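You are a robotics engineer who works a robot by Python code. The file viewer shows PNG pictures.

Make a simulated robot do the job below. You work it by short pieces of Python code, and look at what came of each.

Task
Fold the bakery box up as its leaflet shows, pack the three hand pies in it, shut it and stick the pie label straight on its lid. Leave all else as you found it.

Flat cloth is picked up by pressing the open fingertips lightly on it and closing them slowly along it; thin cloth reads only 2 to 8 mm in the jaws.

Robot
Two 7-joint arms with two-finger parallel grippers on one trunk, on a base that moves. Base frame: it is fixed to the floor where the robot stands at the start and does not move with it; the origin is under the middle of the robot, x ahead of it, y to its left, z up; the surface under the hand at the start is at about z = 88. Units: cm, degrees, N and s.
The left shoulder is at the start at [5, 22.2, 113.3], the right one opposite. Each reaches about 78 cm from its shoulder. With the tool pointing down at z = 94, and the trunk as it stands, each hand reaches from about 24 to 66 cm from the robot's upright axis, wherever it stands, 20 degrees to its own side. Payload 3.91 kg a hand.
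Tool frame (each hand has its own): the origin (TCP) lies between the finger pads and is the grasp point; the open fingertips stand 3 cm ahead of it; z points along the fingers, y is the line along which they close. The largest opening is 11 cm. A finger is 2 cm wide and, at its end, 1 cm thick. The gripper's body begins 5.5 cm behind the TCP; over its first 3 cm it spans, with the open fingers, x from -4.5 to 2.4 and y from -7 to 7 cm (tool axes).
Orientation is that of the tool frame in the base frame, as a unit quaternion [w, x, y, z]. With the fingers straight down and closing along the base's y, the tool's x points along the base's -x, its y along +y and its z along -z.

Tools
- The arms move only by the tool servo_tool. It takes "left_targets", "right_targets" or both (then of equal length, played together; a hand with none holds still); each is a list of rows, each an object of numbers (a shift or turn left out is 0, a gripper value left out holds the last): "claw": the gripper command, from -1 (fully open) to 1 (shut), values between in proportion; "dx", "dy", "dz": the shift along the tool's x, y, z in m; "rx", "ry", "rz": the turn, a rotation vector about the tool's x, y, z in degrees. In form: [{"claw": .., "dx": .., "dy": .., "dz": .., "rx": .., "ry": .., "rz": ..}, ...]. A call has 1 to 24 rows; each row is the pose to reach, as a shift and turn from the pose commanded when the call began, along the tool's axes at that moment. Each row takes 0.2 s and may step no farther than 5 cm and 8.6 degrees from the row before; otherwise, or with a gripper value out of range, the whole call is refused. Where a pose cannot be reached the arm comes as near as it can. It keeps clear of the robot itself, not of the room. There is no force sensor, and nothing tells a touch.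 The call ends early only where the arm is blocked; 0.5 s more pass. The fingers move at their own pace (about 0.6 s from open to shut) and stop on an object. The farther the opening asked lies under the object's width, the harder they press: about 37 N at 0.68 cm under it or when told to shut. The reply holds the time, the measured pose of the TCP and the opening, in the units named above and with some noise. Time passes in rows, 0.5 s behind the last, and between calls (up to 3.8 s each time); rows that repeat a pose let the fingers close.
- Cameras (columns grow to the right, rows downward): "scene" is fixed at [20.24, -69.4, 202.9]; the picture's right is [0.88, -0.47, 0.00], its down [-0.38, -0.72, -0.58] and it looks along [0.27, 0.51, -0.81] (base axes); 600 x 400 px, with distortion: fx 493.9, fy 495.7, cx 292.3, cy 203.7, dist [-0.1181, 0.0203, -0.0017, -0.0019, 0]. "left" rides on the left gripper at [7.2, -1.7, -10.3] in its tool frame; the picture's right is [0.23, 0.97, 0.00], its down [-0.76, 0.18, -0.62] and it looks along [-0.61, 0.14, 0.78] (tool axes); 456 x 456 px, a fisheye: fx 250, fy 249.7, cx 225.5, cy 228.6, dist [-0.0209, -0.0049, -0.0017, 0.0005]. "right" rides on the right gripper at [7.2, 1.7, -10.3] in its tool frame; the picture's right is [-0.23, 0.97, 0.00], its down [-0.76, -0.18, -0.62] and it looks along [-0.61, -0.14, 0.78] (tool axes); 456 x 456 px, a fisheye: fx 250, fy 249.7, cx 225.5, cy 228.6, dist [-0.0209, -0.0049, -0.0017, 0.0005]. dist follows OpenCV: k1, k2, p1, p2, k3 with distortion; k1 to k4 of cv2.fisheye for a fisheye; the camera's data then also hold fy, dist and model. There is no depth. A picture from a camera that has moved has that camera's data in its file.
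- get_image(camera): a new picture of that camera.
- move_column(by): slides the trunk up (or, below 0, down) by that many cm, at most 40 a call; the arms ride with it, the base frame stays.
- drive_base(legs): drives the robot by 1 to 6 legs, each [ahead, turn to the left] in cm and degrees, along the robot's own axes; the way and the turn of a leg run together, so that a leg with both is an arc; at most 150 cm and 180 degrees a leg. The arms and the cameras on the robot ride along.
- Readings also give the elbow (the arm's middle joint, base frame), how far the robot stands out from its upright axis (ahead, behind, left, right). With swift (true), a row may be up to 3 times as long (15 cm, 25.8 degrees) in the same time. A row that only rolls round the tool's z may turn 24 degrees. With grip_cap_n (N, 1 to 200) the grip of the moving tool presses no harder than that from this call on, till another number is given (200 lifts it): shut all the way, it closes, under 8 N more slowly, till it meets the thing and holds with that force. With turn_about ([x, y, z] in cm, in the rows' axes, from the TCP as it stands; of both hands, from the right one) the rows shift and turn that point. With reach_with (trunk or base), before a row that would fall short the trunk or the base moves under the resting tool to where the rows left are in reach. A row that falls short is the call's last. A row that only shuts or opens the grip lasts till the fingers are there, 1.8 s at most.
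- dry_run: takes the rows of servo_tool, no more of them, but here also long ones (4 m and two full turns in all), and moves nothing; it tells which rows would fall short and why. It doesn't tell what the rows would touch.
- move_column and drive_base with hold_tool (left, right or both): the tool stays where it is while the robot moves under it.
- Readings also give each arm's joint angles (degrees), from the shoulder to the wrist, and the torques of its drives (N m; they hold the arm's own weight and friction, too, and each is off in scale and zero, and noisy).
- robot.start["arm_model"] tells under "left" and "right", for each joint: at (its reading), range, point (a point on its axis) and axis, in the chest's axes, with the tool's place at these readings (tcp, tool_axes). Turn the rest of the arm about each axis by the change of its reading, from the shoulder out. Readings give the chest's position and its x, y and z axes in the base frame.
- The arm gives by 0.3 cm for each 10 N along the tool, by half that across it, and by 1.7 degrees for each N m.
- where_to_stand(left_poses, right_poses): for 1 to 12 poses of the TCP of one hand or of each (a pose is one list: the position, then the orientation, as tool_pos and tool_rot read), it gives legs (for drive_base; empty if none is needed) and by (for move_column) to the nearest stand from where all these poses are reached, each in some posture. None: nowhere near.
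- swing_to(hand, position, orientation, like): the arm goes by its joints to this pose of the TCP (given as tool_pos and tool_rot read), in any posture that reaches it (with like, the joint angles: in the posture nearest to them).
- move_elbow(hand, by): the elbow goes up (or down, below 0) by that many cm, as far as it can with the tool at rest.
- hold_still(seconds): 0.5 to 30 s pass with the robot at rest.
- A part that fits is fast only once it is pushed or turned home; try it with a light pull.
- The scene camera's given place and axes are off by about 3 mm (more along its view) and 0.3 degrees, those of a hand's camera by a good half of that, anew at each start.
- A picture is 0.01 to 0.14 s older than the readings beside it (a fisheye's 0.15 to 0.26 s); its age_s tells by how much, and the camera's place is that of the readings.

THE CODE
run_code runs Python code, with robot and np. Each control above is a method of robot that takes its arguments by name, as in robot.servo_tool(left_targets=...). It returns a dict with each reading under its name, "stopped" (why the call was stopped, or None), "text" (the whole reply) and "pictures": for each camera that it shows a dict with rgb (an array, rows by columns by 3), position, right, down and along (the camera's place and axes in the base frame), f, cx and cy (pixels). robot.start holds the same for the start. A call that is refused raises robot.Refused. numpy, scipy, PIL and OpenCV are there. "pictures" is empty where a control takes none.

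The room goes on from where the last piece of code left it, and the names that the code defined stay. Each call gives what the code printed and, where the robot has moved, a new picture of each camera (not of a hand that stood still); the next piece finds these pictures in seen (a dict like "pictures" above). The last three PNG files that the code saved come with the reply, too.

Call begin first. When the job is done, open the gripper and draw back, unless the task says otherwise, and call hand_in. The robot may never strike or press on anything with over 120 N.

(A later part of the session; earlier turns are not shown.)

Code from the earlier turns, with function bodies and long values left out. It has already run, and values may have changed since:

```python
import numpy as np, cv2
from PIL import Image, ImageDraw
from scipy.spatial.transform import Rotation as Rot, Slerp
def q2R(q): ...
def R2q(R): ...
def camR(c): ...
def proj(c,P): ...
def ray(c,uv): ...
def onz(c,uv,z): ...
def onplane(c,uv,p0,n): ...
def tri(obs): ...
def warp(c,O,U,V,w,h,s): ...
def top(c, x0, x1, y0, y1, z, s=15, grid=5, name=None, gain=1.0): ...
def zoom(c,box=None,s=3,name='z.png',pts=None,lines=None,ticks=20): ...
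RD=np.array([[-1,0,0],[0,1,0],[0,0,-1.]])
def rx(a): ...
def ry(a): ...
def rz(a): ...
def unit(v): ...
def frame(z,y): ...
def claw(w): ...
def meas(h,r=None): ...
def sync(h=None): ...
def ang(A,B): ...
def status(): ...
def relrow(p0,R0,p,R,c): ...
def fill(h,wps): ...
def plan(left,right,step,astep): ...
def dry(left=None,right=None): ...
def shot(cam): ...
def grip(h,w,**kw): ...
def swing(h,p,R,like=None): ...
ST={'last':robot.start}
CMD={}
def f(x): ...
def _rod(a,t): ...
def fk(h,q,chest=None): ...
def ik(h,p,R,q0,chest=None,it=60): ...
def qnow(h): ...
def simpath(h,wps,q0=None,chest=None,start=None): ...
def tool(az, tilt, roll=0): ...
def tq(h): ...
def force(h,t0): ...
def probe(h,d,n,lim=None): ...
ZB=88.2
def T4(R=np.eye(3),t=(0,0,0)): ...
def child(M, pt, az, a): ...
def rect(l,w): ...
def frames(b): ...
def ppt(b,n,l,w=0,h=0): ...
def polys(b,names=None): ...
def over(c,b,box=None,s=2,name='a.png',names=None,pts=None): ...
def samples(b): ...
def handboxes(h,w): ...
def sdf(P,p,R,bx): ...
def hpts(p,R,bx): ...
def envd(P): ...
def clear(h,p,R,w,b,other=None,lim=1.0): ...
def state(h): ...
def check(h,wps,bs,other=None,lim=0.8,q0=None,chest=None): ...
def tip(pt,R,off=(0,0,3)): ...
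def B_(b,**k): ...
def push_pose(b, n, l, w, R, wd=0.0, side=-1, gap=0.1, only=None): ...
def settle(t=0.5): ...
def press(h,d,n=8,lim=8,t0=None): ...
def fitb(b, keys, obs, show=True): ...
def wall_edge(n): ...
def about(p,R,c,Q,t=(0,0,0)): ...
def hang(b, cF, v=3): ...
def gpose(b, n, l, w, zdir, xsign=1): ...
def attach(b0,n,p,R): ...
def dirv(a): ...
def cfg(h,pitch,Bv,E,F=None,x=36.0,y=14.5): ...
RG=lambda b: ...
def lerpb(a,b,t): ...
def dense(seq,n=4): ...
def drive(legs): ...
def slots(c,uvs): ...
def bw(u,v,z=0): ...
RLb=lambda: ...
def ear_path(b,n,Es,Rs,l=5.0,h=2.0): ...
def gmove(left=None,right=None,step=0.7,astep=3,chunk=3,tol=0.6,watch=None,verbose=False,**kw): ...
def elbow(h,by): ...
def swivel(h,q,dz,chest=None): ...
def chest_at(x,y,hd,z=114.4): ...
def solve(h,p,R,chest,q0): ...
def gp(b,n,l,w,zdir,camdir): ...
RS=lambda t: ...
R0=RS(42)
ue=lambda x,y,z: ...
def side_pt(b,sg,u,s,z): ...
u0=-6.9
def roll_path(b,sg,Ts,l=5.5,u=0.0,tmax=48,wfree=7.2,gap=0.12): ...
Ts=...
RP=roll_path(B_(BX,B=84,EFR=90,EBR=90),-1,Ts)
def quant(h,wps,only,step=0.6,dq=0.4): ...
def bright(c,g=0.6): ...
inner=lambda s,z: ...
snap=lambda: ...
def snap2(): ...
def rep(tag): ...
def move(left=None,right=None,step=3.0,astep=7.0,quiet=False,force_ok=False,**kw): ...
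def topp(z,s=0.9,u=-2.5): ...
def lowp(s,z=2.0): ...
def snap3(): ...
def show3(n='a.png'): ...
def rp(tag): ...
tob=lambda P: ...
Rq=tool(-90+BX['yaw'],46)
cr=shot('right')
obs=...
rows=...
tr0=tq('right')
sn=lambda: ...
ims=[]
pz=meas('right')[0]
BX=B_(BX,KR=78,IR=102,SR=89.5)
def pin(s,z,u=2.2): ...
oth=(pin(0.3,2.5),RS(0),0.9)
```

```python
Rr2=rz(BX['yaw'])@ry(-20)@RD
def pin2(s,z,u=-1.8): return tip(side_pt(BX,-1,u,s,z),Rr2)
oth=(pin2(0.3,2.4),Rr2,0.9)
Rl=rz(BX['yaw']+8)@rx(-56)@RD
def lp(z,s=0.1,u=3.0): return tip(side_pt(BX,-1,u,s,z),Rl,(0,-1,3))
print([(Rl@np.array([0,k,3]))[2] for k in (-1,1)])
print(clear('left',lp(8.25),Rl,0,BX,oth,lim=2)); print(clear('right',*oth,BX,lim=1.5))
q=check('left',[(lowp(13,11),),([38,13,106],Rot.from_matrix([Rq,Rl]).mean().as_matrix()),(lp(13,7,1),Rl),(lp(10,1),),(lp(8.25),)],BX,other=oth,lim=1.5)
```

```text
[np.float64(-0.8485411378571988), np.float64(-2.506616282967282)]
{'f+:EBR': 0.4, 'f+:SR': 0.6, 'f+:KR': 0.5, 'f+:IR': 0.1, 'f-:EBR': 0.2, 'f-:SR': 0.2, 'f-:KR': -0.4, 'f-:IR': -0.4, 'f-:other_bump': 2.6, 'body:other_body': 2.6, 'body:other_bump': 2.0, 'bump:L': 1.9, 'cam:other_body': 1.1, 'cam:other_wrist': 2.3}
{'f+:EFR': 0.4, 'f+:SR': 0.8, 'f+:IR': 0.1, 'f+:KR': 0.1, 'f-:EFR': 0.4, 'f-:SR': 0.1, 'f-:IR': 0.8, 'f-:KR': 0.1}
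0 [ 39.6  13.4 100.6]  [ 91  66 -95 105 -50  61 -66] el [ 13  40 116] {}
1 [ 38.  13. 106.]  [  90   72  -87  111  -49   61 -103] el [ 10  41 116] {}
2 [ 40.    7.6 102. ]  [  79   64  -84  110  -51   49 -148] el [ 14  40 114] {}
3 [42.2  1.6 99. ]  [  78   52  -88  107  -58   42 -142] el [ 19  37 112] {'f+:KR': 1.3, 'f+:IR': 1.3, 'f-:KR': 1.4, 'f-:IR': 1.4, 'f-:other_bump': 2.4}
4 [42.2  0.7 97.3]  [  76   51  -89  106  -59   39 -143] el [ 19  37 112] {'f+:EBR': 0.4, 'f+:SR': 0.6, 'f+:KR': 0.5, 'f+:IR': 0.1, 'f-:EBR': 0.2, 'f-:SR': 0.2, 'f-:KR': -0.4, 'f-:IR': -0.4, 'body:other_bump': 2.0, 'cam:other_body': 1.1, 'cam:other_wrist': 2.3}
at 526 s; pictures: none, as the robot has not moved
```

```python
def pin3(s,z,u=4.0): return tip(side_pt(BX,-1,u,s,z),Rr2,(1,0,3))
print(clear('right',pin3(0.3,0.6),Rr2,0.9,BX,state('left'),lim=1.5))
move(right=[(CMD['right'][0]+[0,0.3,0.6],None,4.4),(pin3(1.3,2.3),Rr2)],step=0.6,astep=3,quiet=True)
move(right=[(pin3(w/2-0.2,z),None,w) for w,z in [(3.4,2.1),(2.5,1.9),(1.8,1.7),(1.3,1.6)]]+[(pin3(0.3,1.6),None,0.9)],step=9,quiet=True,grip_cap_n=6)
grip('right',0,grip_cap_n=6)
tr0=tq('right'); ims=[]; sn()
for i in range(9):
    move(right=[(CMD['right'][0]+[0,0,-0.35],)],quiet=True); F=force('right',tr0)
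    p,R=meas('right'); print('cmd %.2f'%CMD['right'][0][2],'tip z %.2f rail z %.2f'%((p+R@[1,0,3])[2]-ZB,(p+R@[2.4,0,-5.5])[2]-ZB),F.round(1),ST['last']['right_gripper_width'])
    if i>=3: sn()
    if F[2]>38: break
ims=ims[:1]+ims[-5:]
while len(ims)<6: ims.append(ims[-1]*0)
Image.fromarray(np.hstack([np.vstack(ims[:3]),np.vstack(ims[3:])])).resize((970,690)).save('a.png')
```

```text
{'f+:floor': 0.6, 'f+:EBR': 0.4, 'f+:SR': 0.8, 'f+:IR': 0.1, 'f+:table': 0.7, 'f+:KR': 0.1, 'f-:floor': 0.6, 'f-:EBR': 0.4, 'f-:SR': 0.1, 'f-:IR': 0.8, 'f-:table': 0.7, 'f-:KR': 0.1, 'body:SR': 0.2, 'body:KR': 0.1, 'body:IR': 0.1, 'cam:F': 1.1, 'cam:EFR': 1.4, 'cam:SR': 1.2, 'cam:KR': 1.2, 'cam:IR': 1.2}
right width 0.88
cmd 92.61 tip z 1.67 rail z 9.19 [-1.6 -0.1  7.2] 0.88
cmd 92.26 tip z 1.67 rail z 9.19 [-3.2 -2.7 15.1] 0.88
cmd 91.91 tip z 1.65 rail z 9.15 [-2.5 -2.5 20.1] 0.93
cmd 91.56 tip z 1.26 rail z 8.73 [-2. -2. 21.] 0.94
cmd 91.21 tip z 1.02 rail z 8.49 [-1.3 -1.3 18.7] 0.94
cmd 90.86 tip z 0.70 rail z 8.17 [-1.6 -0.9 22.9] 0.94
cmd 90.51 tip z 0.56 rail z 8.05 [-3.1 -3.8 27.1] 0.9
cmd 90.16 tip z 0.42 rail z 7.92 [-3.4 -4.7 31.4] 0.91
cmd 89.81 tip z 0.30 rail z 7.81 [-4.8 -4.5 36.7] 0.91
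at 535 s; pictures: scene, right, a.png
```

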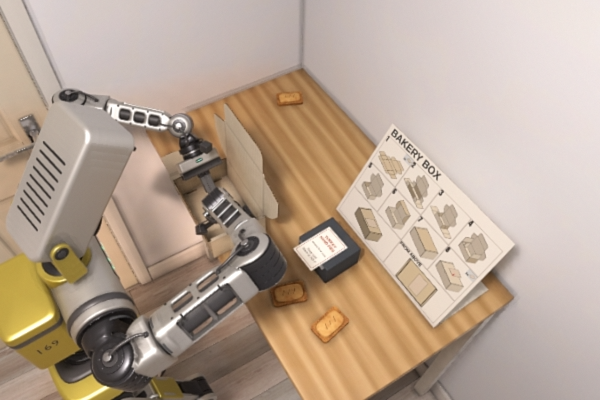

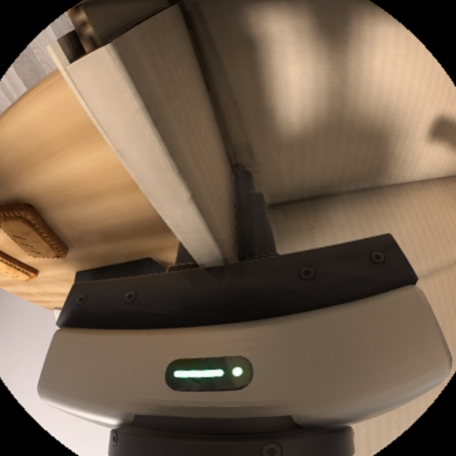

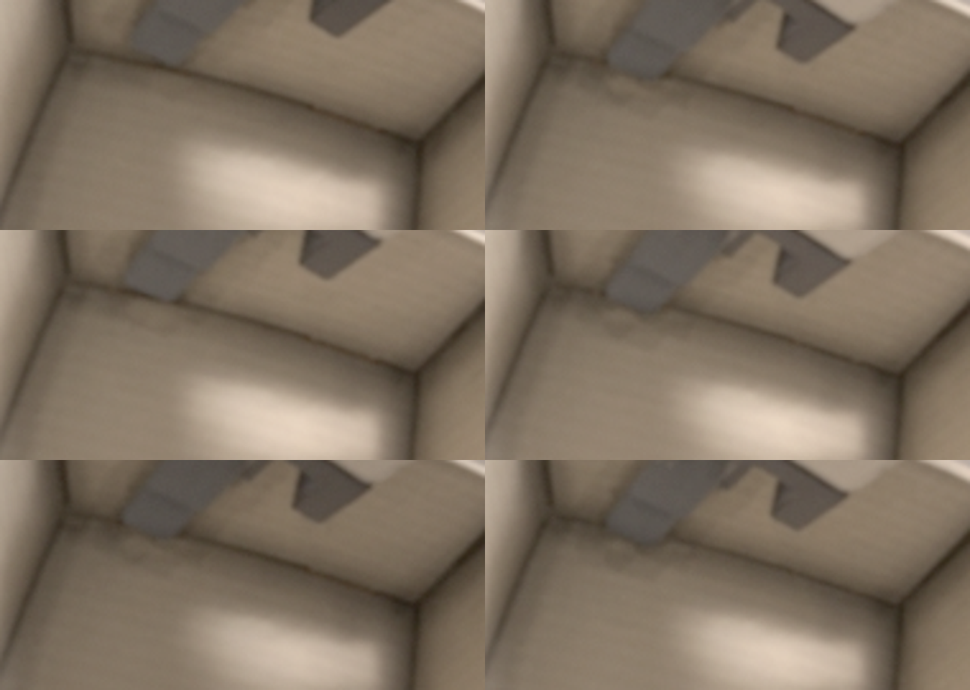

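```python
import inspect
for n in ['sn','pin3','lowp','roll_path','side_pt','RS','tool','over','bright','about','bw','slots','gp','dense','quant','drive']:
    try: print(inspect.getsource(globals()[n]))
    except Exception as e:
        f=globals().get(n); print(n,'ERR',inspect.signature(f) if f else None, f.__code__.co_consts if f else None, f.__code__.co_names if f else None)
print(BX); status()
c=shot('left'); zoom(c,None,2,'a.png'); c2=shot('scene'); zoom(c2,None,2,'b.png')
```

```text
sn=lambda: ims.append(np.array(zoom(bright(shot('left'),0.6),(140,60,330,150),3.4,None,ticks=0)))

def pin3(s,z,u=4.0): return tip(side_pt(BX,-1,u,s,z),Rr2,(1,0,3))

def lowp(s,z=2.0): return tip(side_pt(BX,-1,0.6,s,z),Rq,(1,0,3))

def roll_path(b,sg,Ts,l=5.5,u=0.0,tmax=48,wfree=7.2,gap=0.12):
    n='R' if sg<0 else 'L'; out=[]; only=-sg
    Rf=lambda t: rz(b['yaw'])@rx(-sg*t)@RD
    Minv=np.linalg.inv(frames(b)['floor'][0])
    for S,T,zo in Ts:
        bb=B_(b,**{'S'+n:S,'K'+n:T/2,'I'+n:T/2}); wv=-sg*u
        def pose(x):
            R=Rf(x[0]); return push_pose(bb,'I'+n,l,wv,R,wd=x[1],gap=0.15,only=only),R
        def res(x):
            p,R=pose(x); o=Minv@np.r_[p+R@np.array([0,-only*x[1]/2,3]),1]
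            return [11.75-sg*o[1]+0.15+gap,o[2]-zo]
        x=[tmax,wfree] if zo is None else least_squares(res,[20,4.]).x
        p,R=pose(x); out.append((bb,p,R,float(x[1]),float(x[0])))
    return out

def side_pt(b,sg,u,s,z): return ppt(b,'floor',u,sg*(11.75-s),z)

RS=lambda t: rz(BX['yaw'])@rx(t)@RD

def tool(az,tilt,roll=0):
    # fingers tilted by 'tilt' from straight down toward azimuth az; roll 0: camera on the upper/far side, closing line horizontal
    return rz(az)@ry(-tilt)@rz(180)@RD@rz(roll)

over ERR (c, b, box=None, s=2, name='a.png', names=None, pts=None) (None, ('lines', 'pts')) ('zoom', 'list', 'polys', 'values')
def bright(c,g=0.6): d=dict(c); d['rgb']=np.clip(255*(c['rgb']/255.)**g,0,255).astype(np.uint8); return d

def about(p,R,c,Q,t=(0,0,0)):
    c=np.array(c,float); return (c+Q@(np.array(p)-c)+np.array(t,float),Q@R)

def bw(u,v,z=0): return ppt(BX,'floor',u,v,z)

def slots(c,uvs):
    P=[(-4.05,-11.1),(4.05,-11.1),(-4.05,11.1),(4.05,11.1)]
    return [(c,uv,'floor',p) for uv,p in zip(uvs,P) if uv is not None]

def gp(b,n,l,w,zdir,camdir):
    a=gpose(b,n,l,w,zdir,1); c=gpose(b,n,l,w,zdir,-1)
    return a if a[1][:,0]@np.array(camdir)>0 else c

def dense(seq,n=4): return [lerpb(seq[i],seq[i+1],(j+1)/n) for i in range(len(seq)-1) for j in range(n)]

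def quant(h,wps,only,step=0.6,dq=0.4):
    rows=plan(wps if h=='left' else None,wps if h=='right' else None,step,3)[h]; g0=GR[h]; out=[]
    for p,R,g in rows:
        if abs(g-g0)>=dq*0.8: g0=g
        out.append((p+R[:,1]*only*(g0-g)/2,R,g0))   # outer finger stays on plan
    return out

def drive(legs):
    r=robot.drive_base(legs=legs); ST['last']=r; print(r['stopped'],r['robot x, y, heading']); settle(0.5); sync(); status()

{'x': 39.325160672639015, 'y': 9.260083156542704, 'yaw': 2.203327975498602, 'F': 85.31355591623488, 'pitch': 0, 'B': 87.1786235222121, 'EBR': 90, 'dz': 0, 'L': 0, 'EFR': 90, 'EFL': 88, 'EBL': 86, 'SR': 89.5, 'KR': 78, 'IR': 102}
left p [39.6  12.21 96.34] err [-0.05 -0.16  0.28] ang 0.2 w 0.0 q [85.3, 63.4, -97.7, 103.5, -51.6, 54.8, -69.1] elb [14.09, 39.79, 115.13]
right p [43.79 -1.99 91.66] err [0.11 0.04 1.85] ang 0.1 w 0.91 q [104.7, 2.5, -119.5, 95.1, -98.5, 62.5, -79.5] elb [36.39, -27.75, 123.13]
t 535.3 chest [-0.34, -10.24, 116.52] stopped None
at 535 s; pictures: a.png, b.png
```

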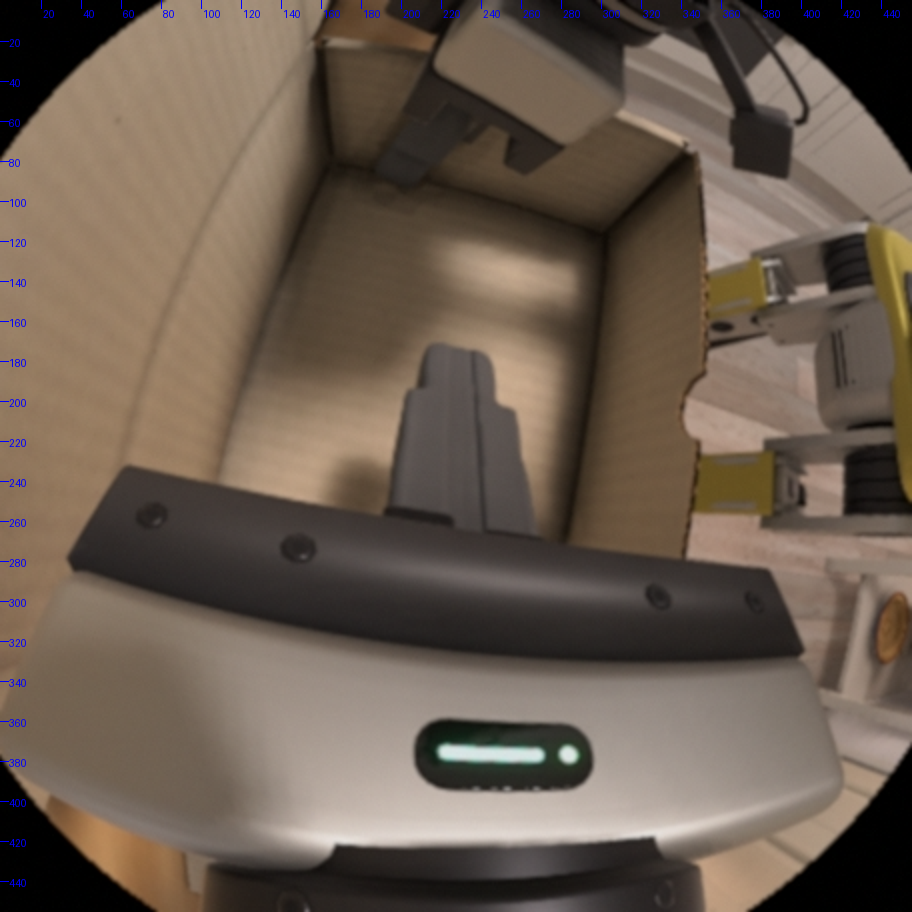

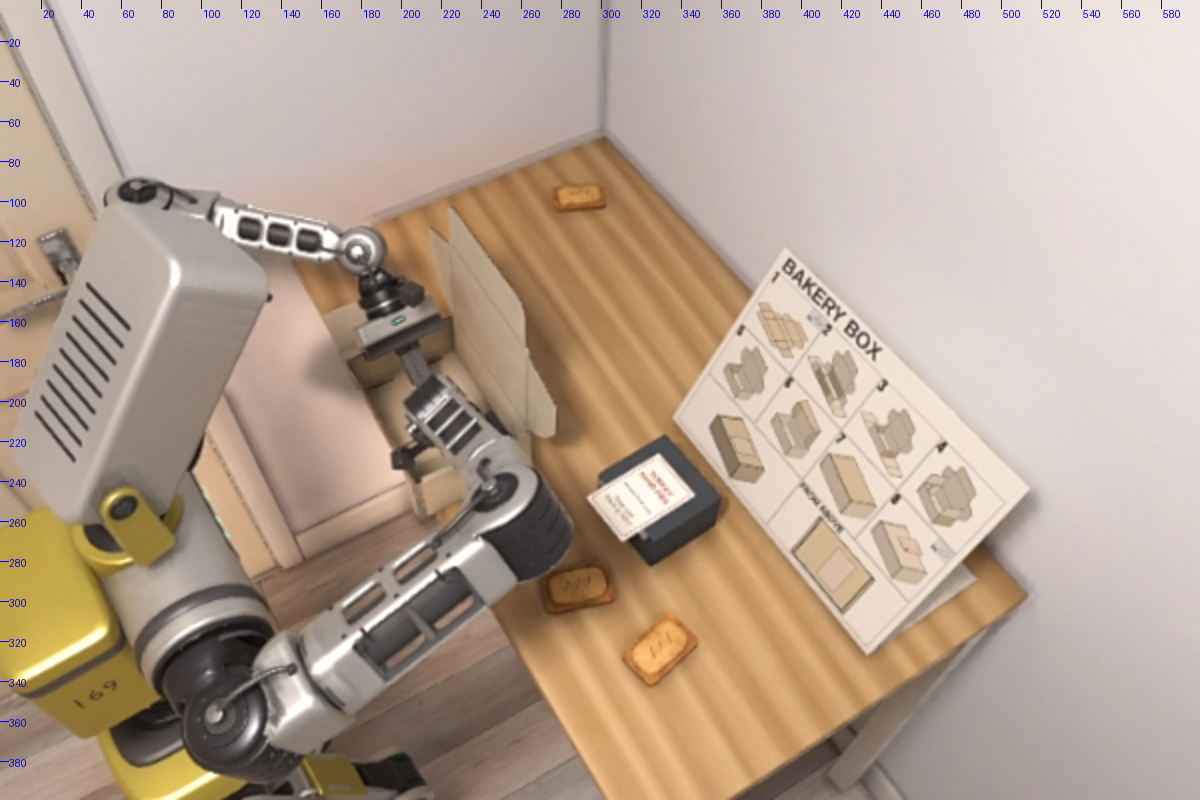

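```python
ims=[]
settle(15); sn()
print(force('right',tr0).round(1),meas('right')[0])
move(right=[(CMD['right'][0]+[0,0,0.5],None,None)],quiet=True); print(force('right',tr0).round(1),meas('right')[0])
for w in (1.3,1.8,2.5,3.6):
    move(right=[(None,None,w),(None,None,w)],quiet=True); print(w,ST['last']['right_gripper_width'],force('right',tr0).round(1),meas('right')[0]); sn()
Image.fromarray(np.vstack(ims)).save('a.png')
```

```text
[-3.6 -3.2 33.9] [43.67 -1.88 91.65]
[-0.4  0.7 21.8] [43.67 -1.88 91.65]
1.3 1.29 [-2.9  0.2 25.1] [43.63 -1.96 91.65]
1.8 1.82 [-3.7  0.4 23.3] [43.61 -1.95 91.63]
2.5 2.52 [-5.  -0.  23.7] [43.61 -1.96 91.63]
3.6 3.64 [-3.6  0.5 24. ] [43.63 -1.96 91.64]
at 554 s; pictures: scene, right, a.png
```

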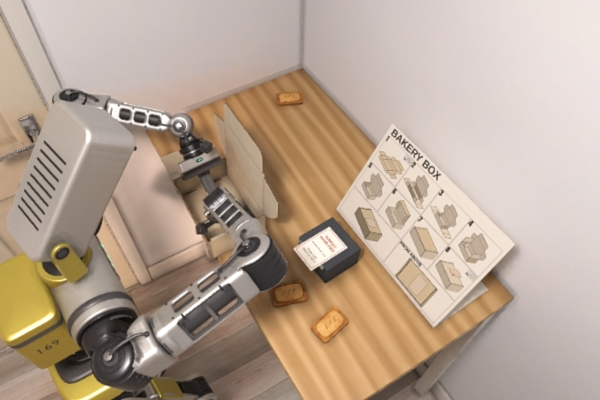

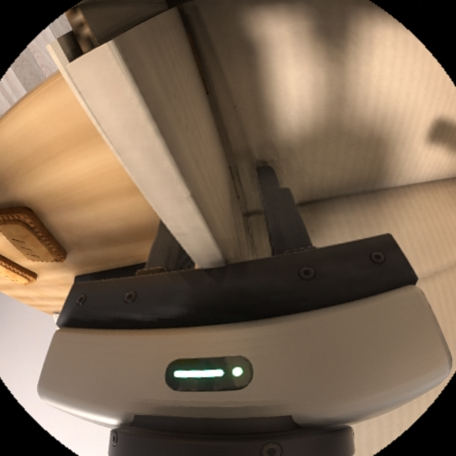

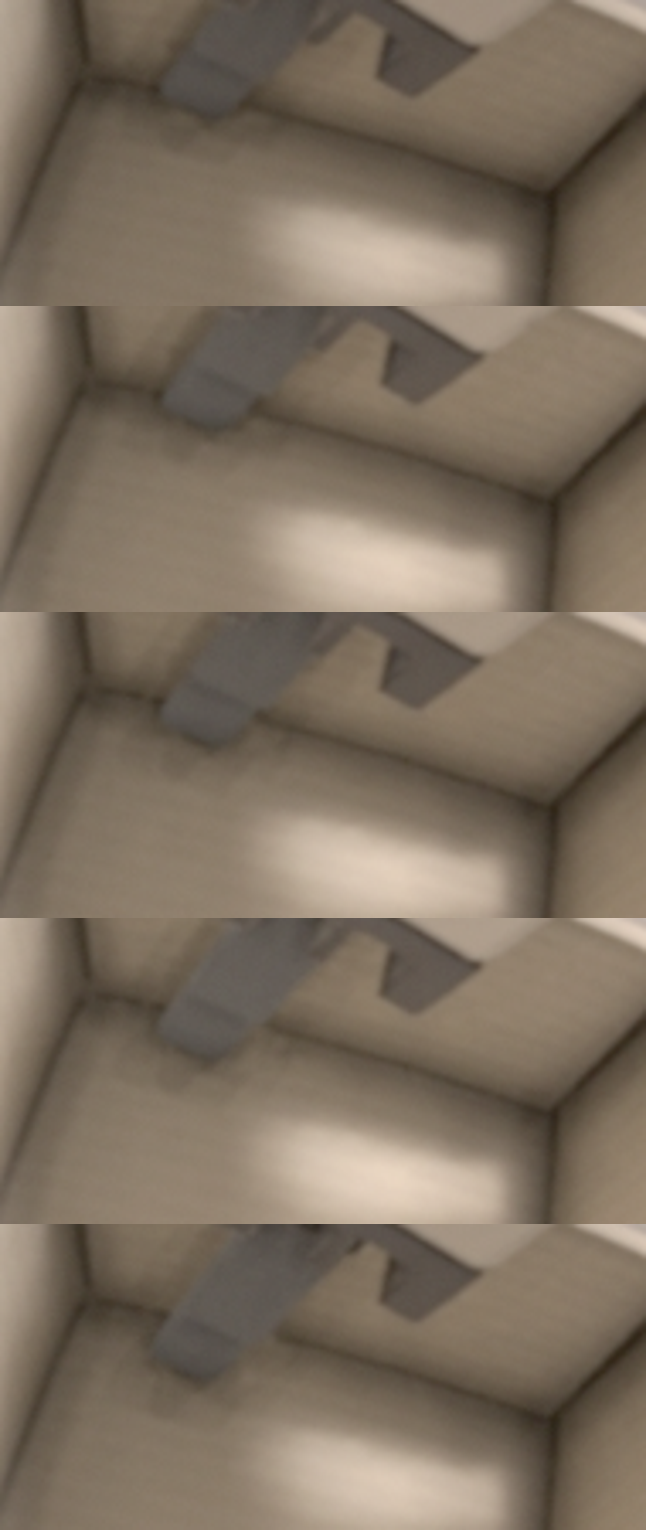

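```python
ims=[]
zoom(bright(shot('right'),0.6),(100,0,330,280),3.5,'b.png')
for dz in (0.5,0.5,0.5,0.6,1.5):
    move(right=[(CMD['right'][0]+[0,0,dz],None,None)],quiet=True); print(force('right',tr0).round(1),meas('right')[0]); sn()
Image.fromarray(np.vstack(ims)).save('a.png')
zoom(bright(shot('right'),0.6),(100,0,330,280),3.5,'c.png')
```

```text
[-1.2  1.1 14.4] [43.6  -1.85 91.58]
[-0.7  3.4  5.5] [43.82 -2.02 91.74]
[ 0.4  2.7 -0.6] [43.69 -2.05 91.87]
[-1.7  0.1  2.2] [43.72 -2.01 92.4 ]
[ 0.1  2.6 -0.9] [43.86 -2.08 94.02]
at 557 s; pictures: scene, right, b.png, a.png, c.png
```

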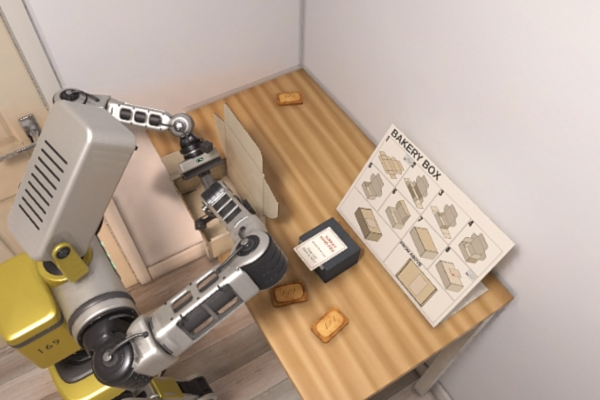

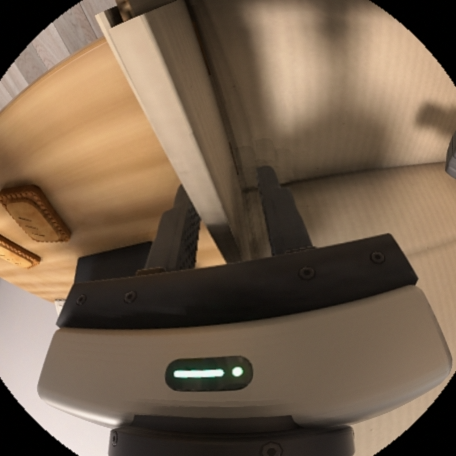

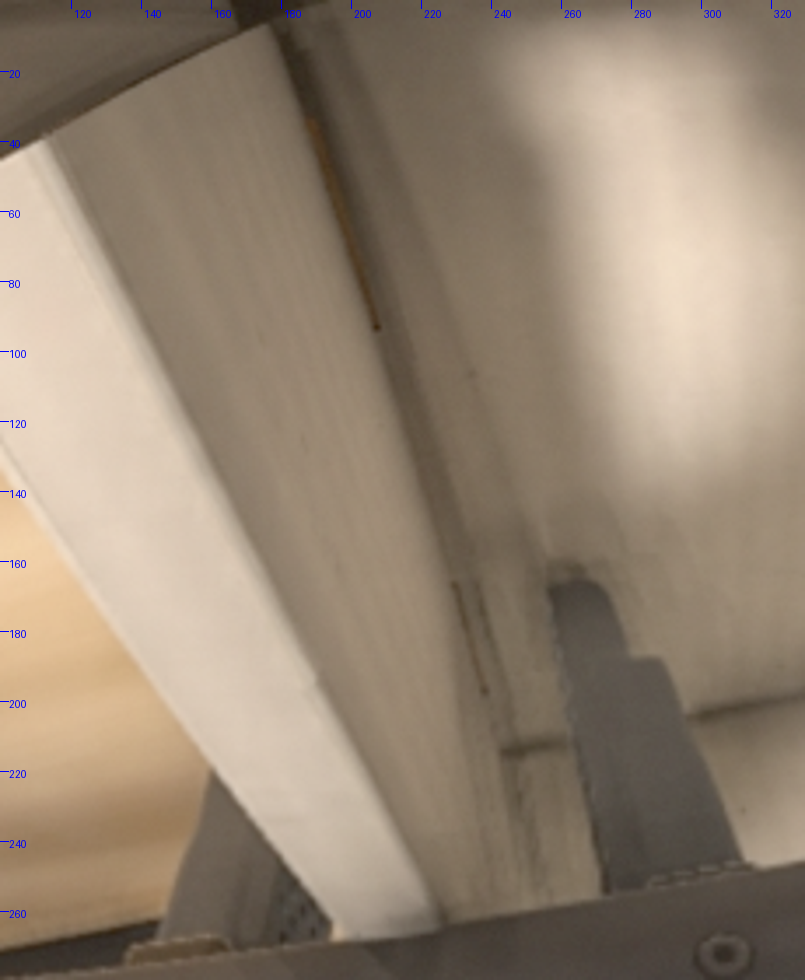

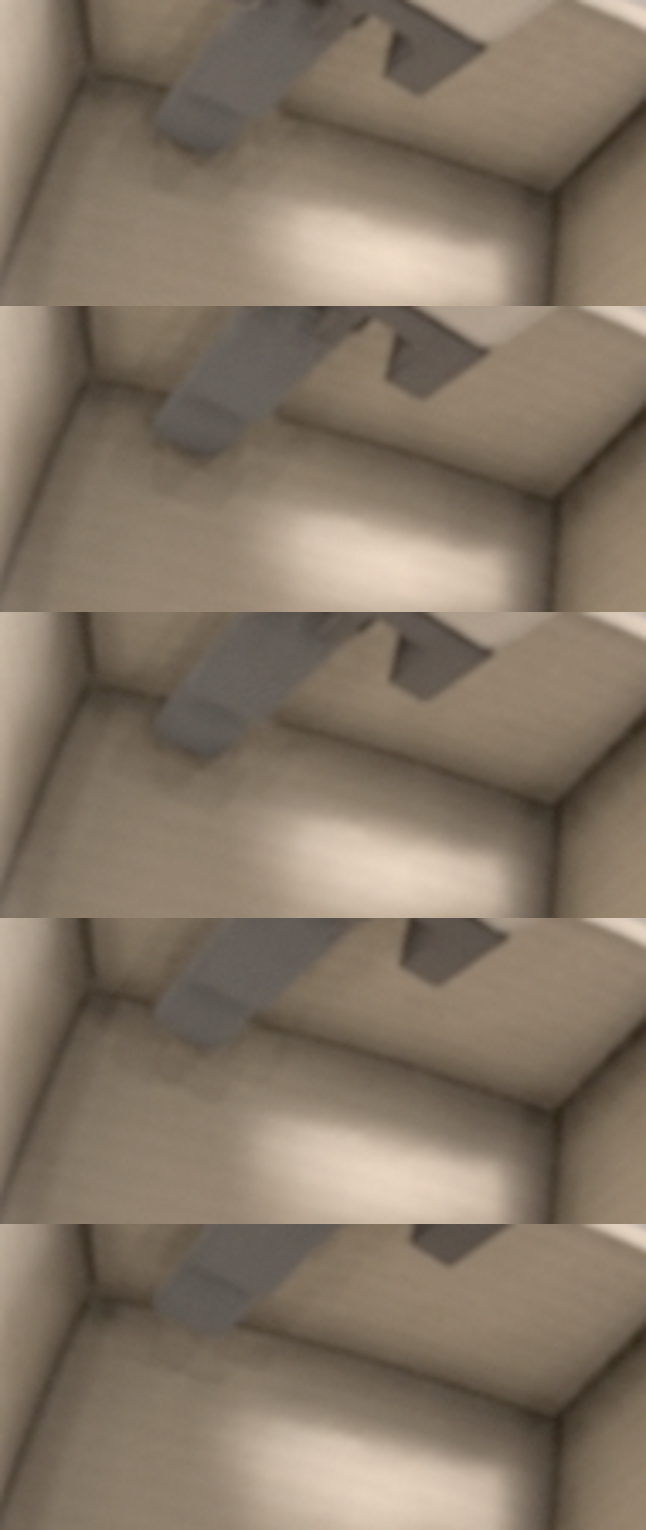

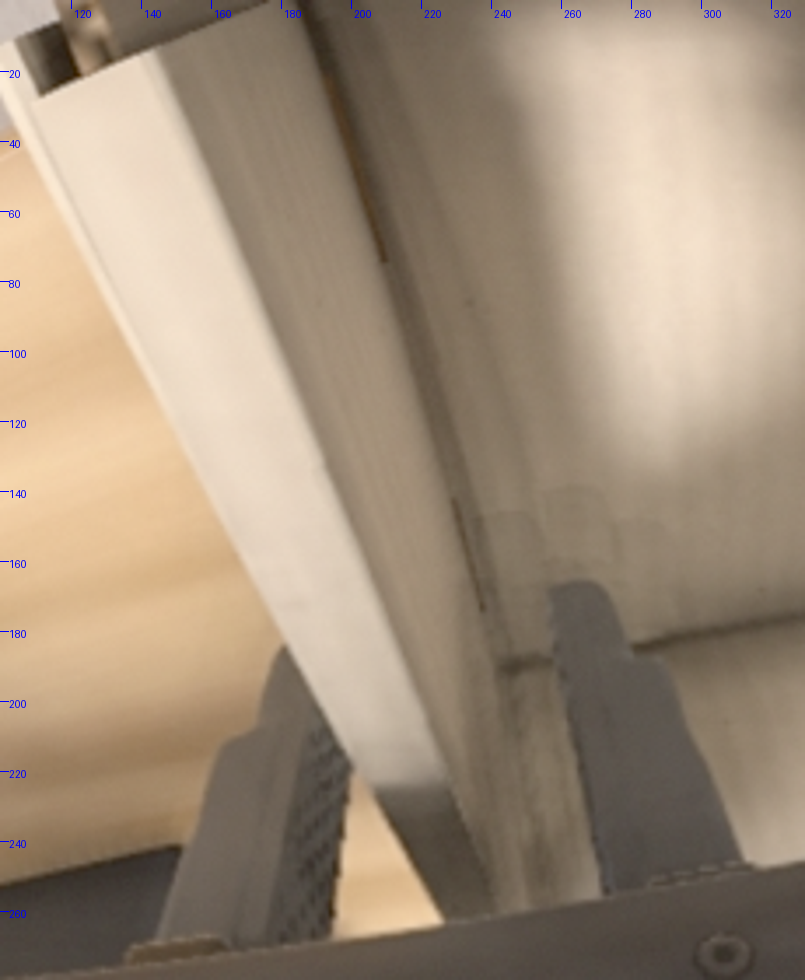

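```python
p=CMD['right'][0]
move(right=[(p+[0,0,9],None,None)])
settle(2)
cl=shot('left'); cr=shot('right')
over(bright(cl,0.7),B_(BX,KR=90,IR=90),None,2,'a.png',names=['floor','F','B','IR','L'])
over(bright(cr,0.7),B_(BX,KR=90,IR=90),None,2,'b.png',names=['floor','F','B','IR','SR'])
zoom(bright(cl,0.6),(140,0,370,150),4,'c.png')
```

```text
left p [39.81 12.28 96.13] err [ 0.16 -0.09  0.07] ang 0.2 w 0.0 q [85.4, 63.5, -97.7, 103.6, -51.5, 54.9, -69.0] elb [13.92, 40.14, 115.1]
right p [ 43.86  -1.92 102.99] err [0.18 0.11 0.08] ang 0.2 w 3.64 q [116.2, 6.4, -110.1, 96.3, -85.7, 71.9, -87.7] elb [34.51, -29.73, 128.78]
t 557.7 chest [-0.02, -10.11, 116.39] stopped None
at 560 s; pictures: scene, right, a.png, b.png, c.png
```

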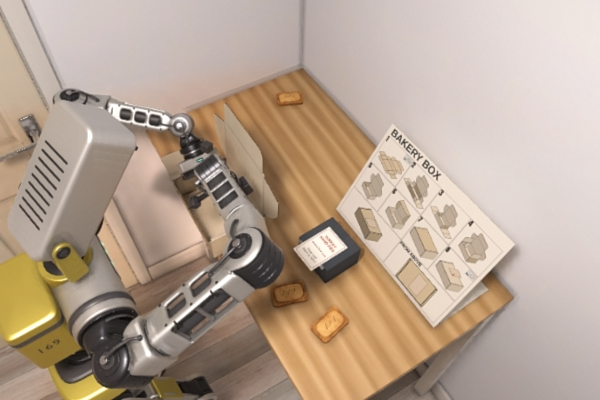

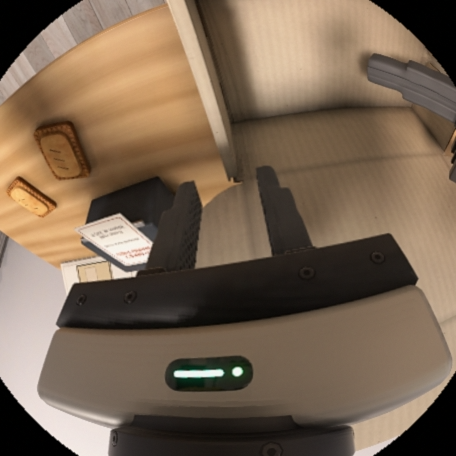

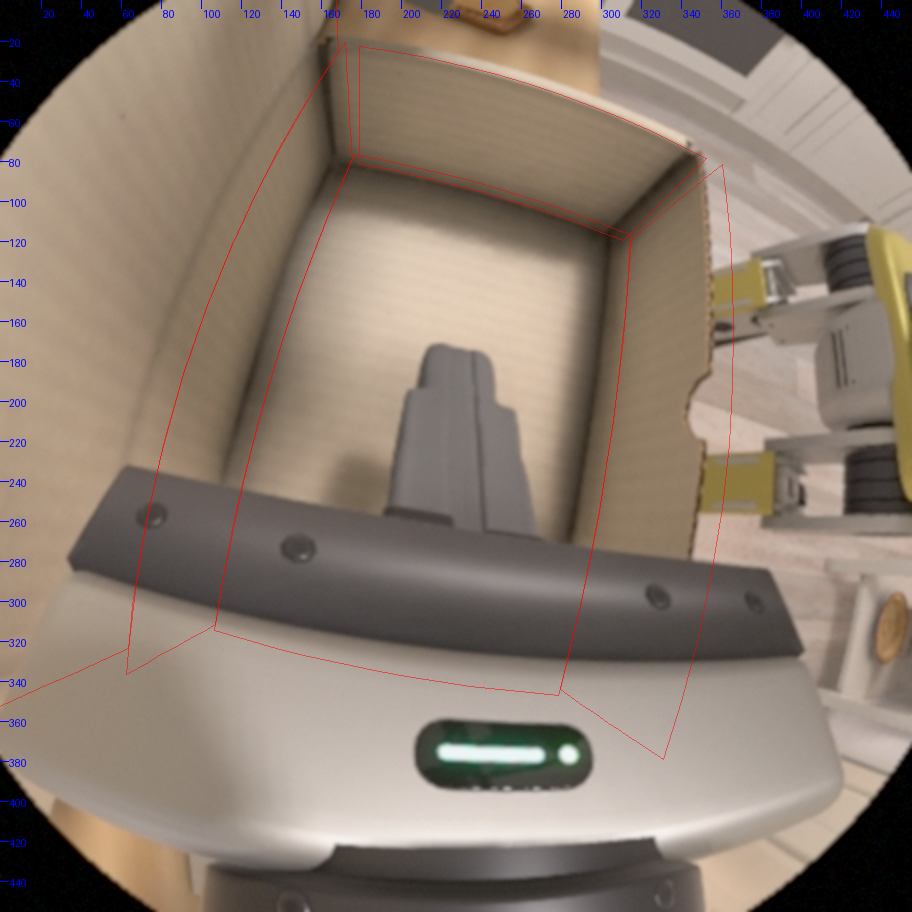

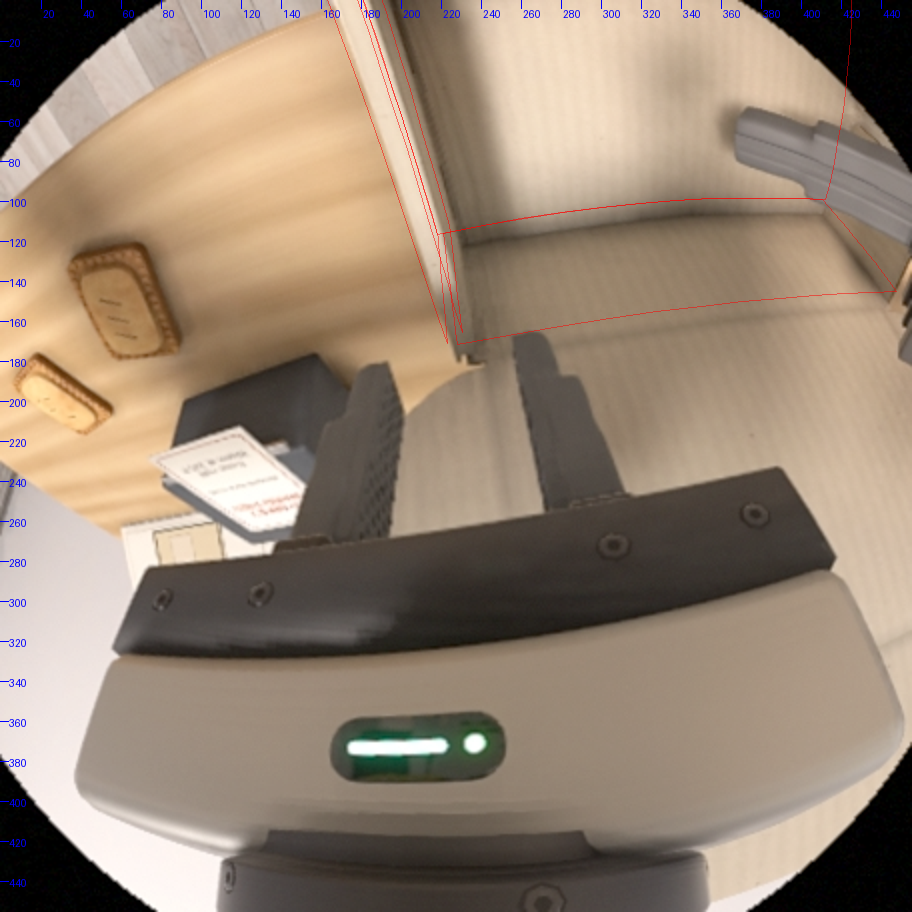

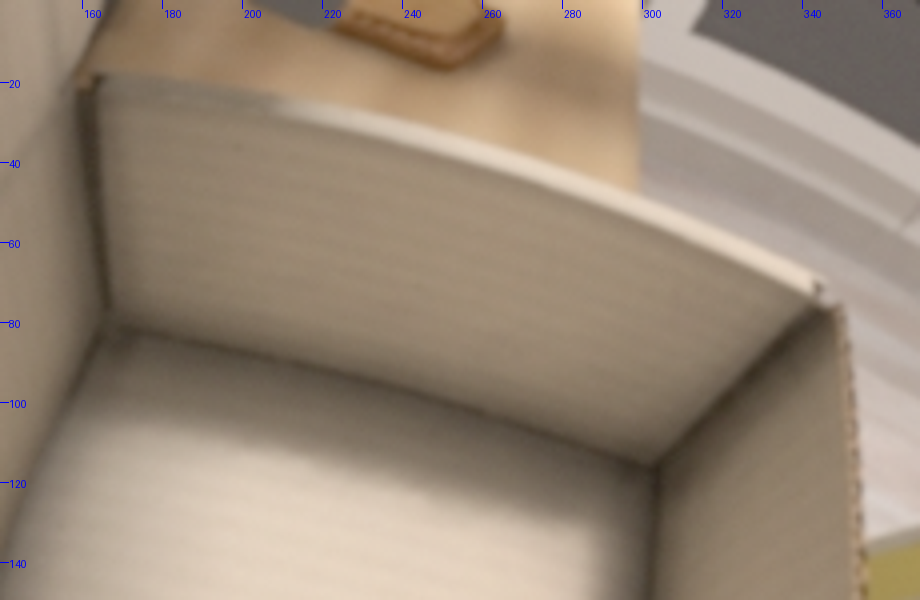

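```python
BX=B_(BX,KR=90,IR=90,SR=90)
obs=[(cl,(165.5,80.5),'floor',(7.45,-10.95)),(cl,(303.5,116),'floor',(-7.45,-10.95)),(cl,(349,77),'F',(7.85,11.45)),(cl,(159,20),'B',(7.85,-11.45)),
     (cl,(353,160),*wall_edge('F')),(cl,(345,270),*wall_edge('F')),(cr,(232,120.5),'floor',(7.45,-10.95)),(cr,(330,108.5),'floor',(7.45,-10),(7.45,10)),(cr,(390,106.5),'floor',(7.45,-10),(7.45,10)),(cr,(350,156),*wall_edge('B'))]
BX=fitb(BX,['x','y','yaw','F','B'],obs)
import types
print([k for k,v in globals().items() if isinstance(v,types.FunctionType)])
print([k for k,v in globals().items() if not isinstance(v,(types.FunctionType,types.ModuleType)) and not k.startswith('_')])
print(Ts)
```

```text
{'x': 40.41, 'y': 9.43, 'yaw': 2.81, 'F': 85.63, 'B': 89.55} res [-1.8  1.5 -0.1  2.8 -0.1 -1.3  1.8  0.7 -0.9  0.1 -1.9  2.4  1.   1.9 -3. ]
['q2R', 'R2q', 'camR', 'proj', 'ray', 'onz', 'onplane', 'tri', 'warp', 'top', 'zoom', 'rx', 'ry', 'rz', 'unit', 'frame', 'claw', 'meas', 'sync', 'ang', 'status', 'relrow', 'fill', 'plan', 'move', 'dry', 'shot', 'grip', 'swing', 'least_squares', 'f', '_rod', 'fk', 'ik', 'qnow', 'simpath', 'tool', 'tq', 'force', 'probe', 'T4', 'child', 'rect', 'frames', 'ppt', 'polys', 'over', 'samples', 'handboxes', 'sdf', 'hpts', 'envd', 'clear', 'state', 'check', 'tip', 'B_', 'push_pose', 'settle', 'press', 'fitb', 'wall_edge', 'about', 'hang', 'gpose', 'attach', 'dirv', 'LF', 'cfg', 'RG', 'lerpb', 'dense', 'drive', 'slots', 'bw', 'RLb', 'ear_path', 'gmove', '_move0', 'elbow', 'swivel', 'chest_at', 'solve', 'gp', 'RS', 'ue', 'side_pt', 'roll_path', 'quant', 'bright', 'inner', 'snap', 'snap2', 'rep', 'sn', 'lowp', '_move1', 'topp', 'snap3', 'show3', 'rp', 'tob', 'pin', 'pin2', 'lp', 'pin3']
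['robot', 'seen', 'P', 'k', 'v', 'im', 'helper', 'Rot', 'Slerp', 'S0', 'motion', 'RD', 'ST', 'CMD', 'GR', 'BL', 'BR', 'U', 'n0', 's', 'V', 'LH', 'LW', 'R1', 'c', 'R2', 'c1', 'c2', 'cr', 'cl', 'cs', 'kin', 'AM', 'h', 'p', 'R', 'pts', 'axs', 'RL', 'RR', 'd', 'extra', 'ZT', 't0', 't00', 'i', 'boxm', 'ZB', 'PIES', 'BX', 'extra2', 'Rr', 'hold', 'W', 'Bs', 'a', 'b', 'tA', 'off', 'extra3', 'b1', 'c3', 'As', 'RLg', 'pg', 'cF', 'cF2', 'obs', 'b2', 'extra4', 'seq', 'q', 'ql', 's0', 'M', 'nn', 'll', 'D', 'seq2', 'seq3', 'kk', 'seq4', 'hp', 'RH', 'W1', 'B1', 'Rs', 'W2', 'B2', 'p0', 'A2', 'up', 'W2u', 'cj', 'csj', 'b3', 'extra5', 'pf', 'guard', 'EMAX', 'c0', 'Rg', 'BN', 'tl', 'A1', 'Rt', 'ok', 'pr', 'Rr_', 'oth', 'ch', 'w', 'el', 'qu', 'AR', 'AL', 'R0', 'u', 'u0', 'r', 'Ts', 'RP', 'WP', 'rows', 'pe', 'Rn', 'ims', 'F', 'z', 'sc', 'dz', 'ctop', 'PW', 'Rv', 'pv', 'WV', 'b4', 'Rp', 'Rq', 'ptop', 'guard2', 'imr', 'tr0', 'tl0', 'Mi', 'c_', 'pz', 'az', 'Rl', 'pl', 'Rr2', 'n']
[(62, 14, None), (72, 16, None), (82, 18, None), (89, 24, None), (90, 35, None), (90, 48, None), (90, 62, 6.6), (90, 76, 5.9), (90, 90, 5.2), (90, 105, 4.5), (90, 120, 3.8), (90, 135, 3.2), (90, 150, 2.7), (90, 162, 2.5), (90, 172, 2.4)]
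at 560 s; pictures: none, as the robot has not moved
```

```python
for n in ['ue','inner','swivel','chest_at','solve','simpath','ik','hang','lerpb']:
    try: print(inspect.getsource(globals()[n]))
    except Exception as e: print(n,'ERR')
def desc(R): 
    z=R[:,2]; return 'z',z.round(2),'x',R[:,0].round(2)
for nm in ['AR','AL','WP','W']:
    v=globals()[nm]; print(nm,type(v))
    try:
        for w in v: print('   ',np.round(w[0],1),desc(w[1]) if w[1] is not None else None,w[2:] )
    except Exception as e: print(v)
print([(round(r[3],1),round(r[4])) for r in RP])
print(u0,desc(R0))
```

```text
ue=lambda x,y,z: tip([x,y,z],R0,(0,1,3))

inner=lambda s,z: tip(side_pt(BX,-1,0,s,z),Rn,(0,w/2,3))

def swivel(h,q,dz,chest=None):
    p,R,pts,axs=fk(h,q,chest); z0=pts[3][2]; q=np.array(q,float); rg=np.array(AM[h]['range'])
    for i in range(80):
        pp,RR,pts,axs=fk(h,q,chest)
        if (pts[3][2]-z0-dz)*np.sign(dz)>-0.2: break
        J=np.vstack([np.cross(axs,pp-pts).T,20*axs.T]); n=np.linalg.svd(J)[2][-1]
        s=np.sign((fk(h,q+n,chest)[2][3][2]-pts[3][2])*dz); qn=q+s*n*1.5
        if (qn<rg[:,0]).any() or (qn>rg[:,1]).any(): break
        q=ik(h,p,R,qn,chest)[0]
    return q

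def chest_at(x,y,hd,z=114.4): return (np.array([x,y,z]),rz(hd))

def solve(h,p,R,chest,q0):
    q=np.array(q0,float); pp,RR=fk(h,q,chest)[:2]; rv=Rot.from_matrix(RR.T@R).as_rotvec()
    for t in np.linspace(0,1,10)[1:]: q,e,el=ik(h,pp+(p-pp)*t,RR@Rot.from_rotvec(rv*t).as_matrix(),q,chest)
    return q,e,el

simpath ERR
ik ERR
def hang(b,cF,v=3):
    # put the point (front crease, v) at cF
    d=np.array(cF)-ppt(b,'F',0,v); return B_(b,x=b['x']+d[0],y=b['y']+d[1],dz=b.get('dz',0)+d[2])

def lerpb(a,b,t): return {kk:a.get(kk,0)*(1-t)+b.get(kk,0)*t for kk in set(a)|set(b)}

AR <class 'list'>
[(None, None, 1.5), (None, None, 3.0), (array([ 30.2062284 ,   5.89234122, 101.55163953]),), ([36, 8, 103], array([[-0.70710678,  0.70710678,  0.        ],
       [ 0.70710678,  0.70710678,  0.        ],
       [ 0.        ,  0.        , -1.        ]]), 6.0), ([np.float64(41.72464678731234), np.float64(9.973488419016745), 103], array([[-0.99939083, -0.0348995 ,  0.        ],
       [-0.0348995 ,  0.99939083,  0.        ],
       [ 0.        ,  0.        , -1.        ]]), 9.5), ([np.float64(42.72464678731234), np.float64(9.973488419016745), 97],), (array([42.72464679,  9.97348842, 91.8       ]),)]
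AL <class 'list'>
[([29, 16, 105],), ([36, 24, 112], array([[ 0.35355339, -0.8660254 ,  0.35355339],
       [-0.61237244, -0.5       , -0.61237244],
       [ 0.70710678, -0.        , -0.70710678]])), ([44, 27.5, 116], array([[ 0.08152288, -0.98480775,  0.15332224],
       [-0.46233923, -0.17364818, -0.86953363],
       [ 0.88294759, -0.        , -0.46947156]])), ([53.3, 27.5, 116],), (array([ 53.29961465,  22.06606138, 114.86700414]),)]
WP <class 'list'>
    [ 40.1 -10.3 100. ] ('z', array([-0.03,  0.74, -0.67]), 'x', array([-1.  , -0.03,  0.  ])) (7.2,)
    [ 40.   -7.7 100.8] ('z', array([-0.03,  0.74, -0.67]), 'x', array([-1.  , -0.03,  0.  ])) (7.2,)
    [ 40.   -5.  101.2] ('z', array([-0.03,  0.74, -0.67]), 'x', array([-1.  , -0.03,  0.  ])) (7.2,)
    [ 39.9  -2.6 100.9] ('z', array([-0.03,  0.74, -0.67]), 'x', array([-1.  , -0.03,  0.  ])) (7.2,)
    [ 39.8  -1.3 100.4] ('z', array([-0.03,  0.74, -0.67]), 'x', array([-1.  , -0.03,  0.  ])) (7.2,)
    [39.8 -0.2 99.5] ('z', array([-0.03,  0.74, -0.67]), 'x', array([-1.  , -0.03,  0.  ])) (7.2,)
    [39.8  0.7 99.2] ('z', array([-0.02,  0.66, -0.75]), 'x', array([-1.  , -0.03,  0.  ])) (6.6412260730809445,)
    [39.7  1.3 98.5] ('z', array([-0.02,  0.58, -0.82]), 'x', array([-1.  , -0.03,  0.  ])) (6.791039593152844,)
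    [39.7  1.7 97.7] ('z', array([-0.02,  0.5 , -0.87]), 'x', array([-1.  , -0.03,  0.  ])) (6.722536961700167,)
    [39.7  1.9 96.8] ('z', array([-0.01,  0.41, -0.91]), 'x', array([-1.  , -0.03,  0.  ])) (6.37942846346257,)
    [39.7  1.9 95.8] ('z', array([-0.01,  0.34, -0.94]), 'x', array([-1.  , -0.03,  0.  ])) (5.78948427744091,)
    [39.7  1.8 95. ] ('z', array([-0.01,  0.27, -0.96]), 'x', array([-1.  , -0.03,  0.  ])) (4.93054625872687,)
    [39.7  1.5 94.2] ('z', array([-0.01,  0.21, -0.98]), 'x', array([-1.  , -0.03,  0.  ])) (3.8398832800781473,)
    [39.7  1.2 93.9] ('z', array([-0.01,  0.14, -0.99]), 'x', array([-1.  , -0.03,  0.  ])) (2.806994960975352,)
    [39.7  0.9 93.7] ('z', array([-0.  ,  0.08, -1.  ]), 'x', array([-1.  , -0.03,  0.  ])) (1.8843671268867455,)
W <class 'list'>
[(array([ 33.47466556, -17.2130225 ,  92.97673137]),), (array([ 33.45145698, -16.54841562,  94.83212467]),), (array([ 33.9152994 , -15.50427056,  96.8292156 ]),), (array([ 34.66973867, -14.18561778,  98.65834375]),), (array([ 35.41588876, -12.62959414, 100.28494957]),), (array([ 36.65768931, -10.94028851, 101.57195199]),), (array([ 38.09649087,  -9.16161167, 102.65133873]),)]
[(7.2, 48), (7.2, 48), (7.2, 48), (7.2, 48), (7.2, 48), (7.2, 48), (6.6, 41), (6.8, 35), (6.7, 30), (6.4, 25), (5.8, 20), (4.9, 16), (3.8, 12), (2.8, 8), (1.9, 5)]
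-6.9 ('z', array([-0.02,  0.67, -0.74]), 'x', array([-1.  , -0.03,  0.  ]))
at 560 s; pictures: none, as the robot has not moved
```

```python
pl=CMD['left'][0]
WL=[(pl+[0,3,8],),(pl+[-3,12,12],)]
check('left',WL,BX,lim=1.5)
Rv=rz(BX['yaw'])@RD
pv=tip(side_pt(BX,-1,-1.0,0.3,4.0),Rv)
WR=[(pv+[0,0,7],Rv,3.6),(pv,)]
check('right',WR,BX,other=(WL[-1][0],CMD['left'][1],0),lim=1.5)
```

```text
0 [ 39.7  15.4 104.1]  [ 94  68 -93 103 -48  67 -66] el [ 12  41 117] {}
1 [ 36.7  24.4 108.1]  [ 98  78 -91  96 -44  83 -73] el [  7  42 118] {}
0 [ 40.   -2.1 102.2]  [ 111    7 -105   91  -69   78  -98] el [ 36 -30 126] {}
1 [40.  -2.1 95.2]  [ 104    6 -111   91  -75   71  -96] el [ 37 -29 123] {'f+:IR': 1.4, 'f+:KR': 1.4, 'f-:SR': 1.5, 'f-:KR': 1.5}
at 560 s; pictures: none, as the robot has not moved
```

```python
move(left=WL,right=WR+[],quiet=False)
over(shot('right'),BX,None,2,'a.png',names=['floor','F','B','IR','SR'])
over(shot('left'),BX,None,2,'b.png',names=['floor','F','B','IR','SL','IL','EFL','EBL'])
```

```text
left p [ 36.78  24.35 108.29] err [ 0.13 -0.02  0.23] ang 0.2 w 0.0 q [99.5, 77.1, -91.7, 95.9, -43.2, 82.7, -72.7] elb [7.27, 41.77, 117.63]
right p [40.09 -2.09 95.22] err [ 0.11 -0.04  0.02] ang 0.1 w 3.64 q [104.2, 6.2, -110.6, 91.0, -75.5, 71.2, -96.0] elb [36.62, -29.46, 123.19]
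t 561.6 chest [-0.03, -10.11, 116.38] stopped None
at 562 s; pictures: scene, right, left, a.png, b.png
```

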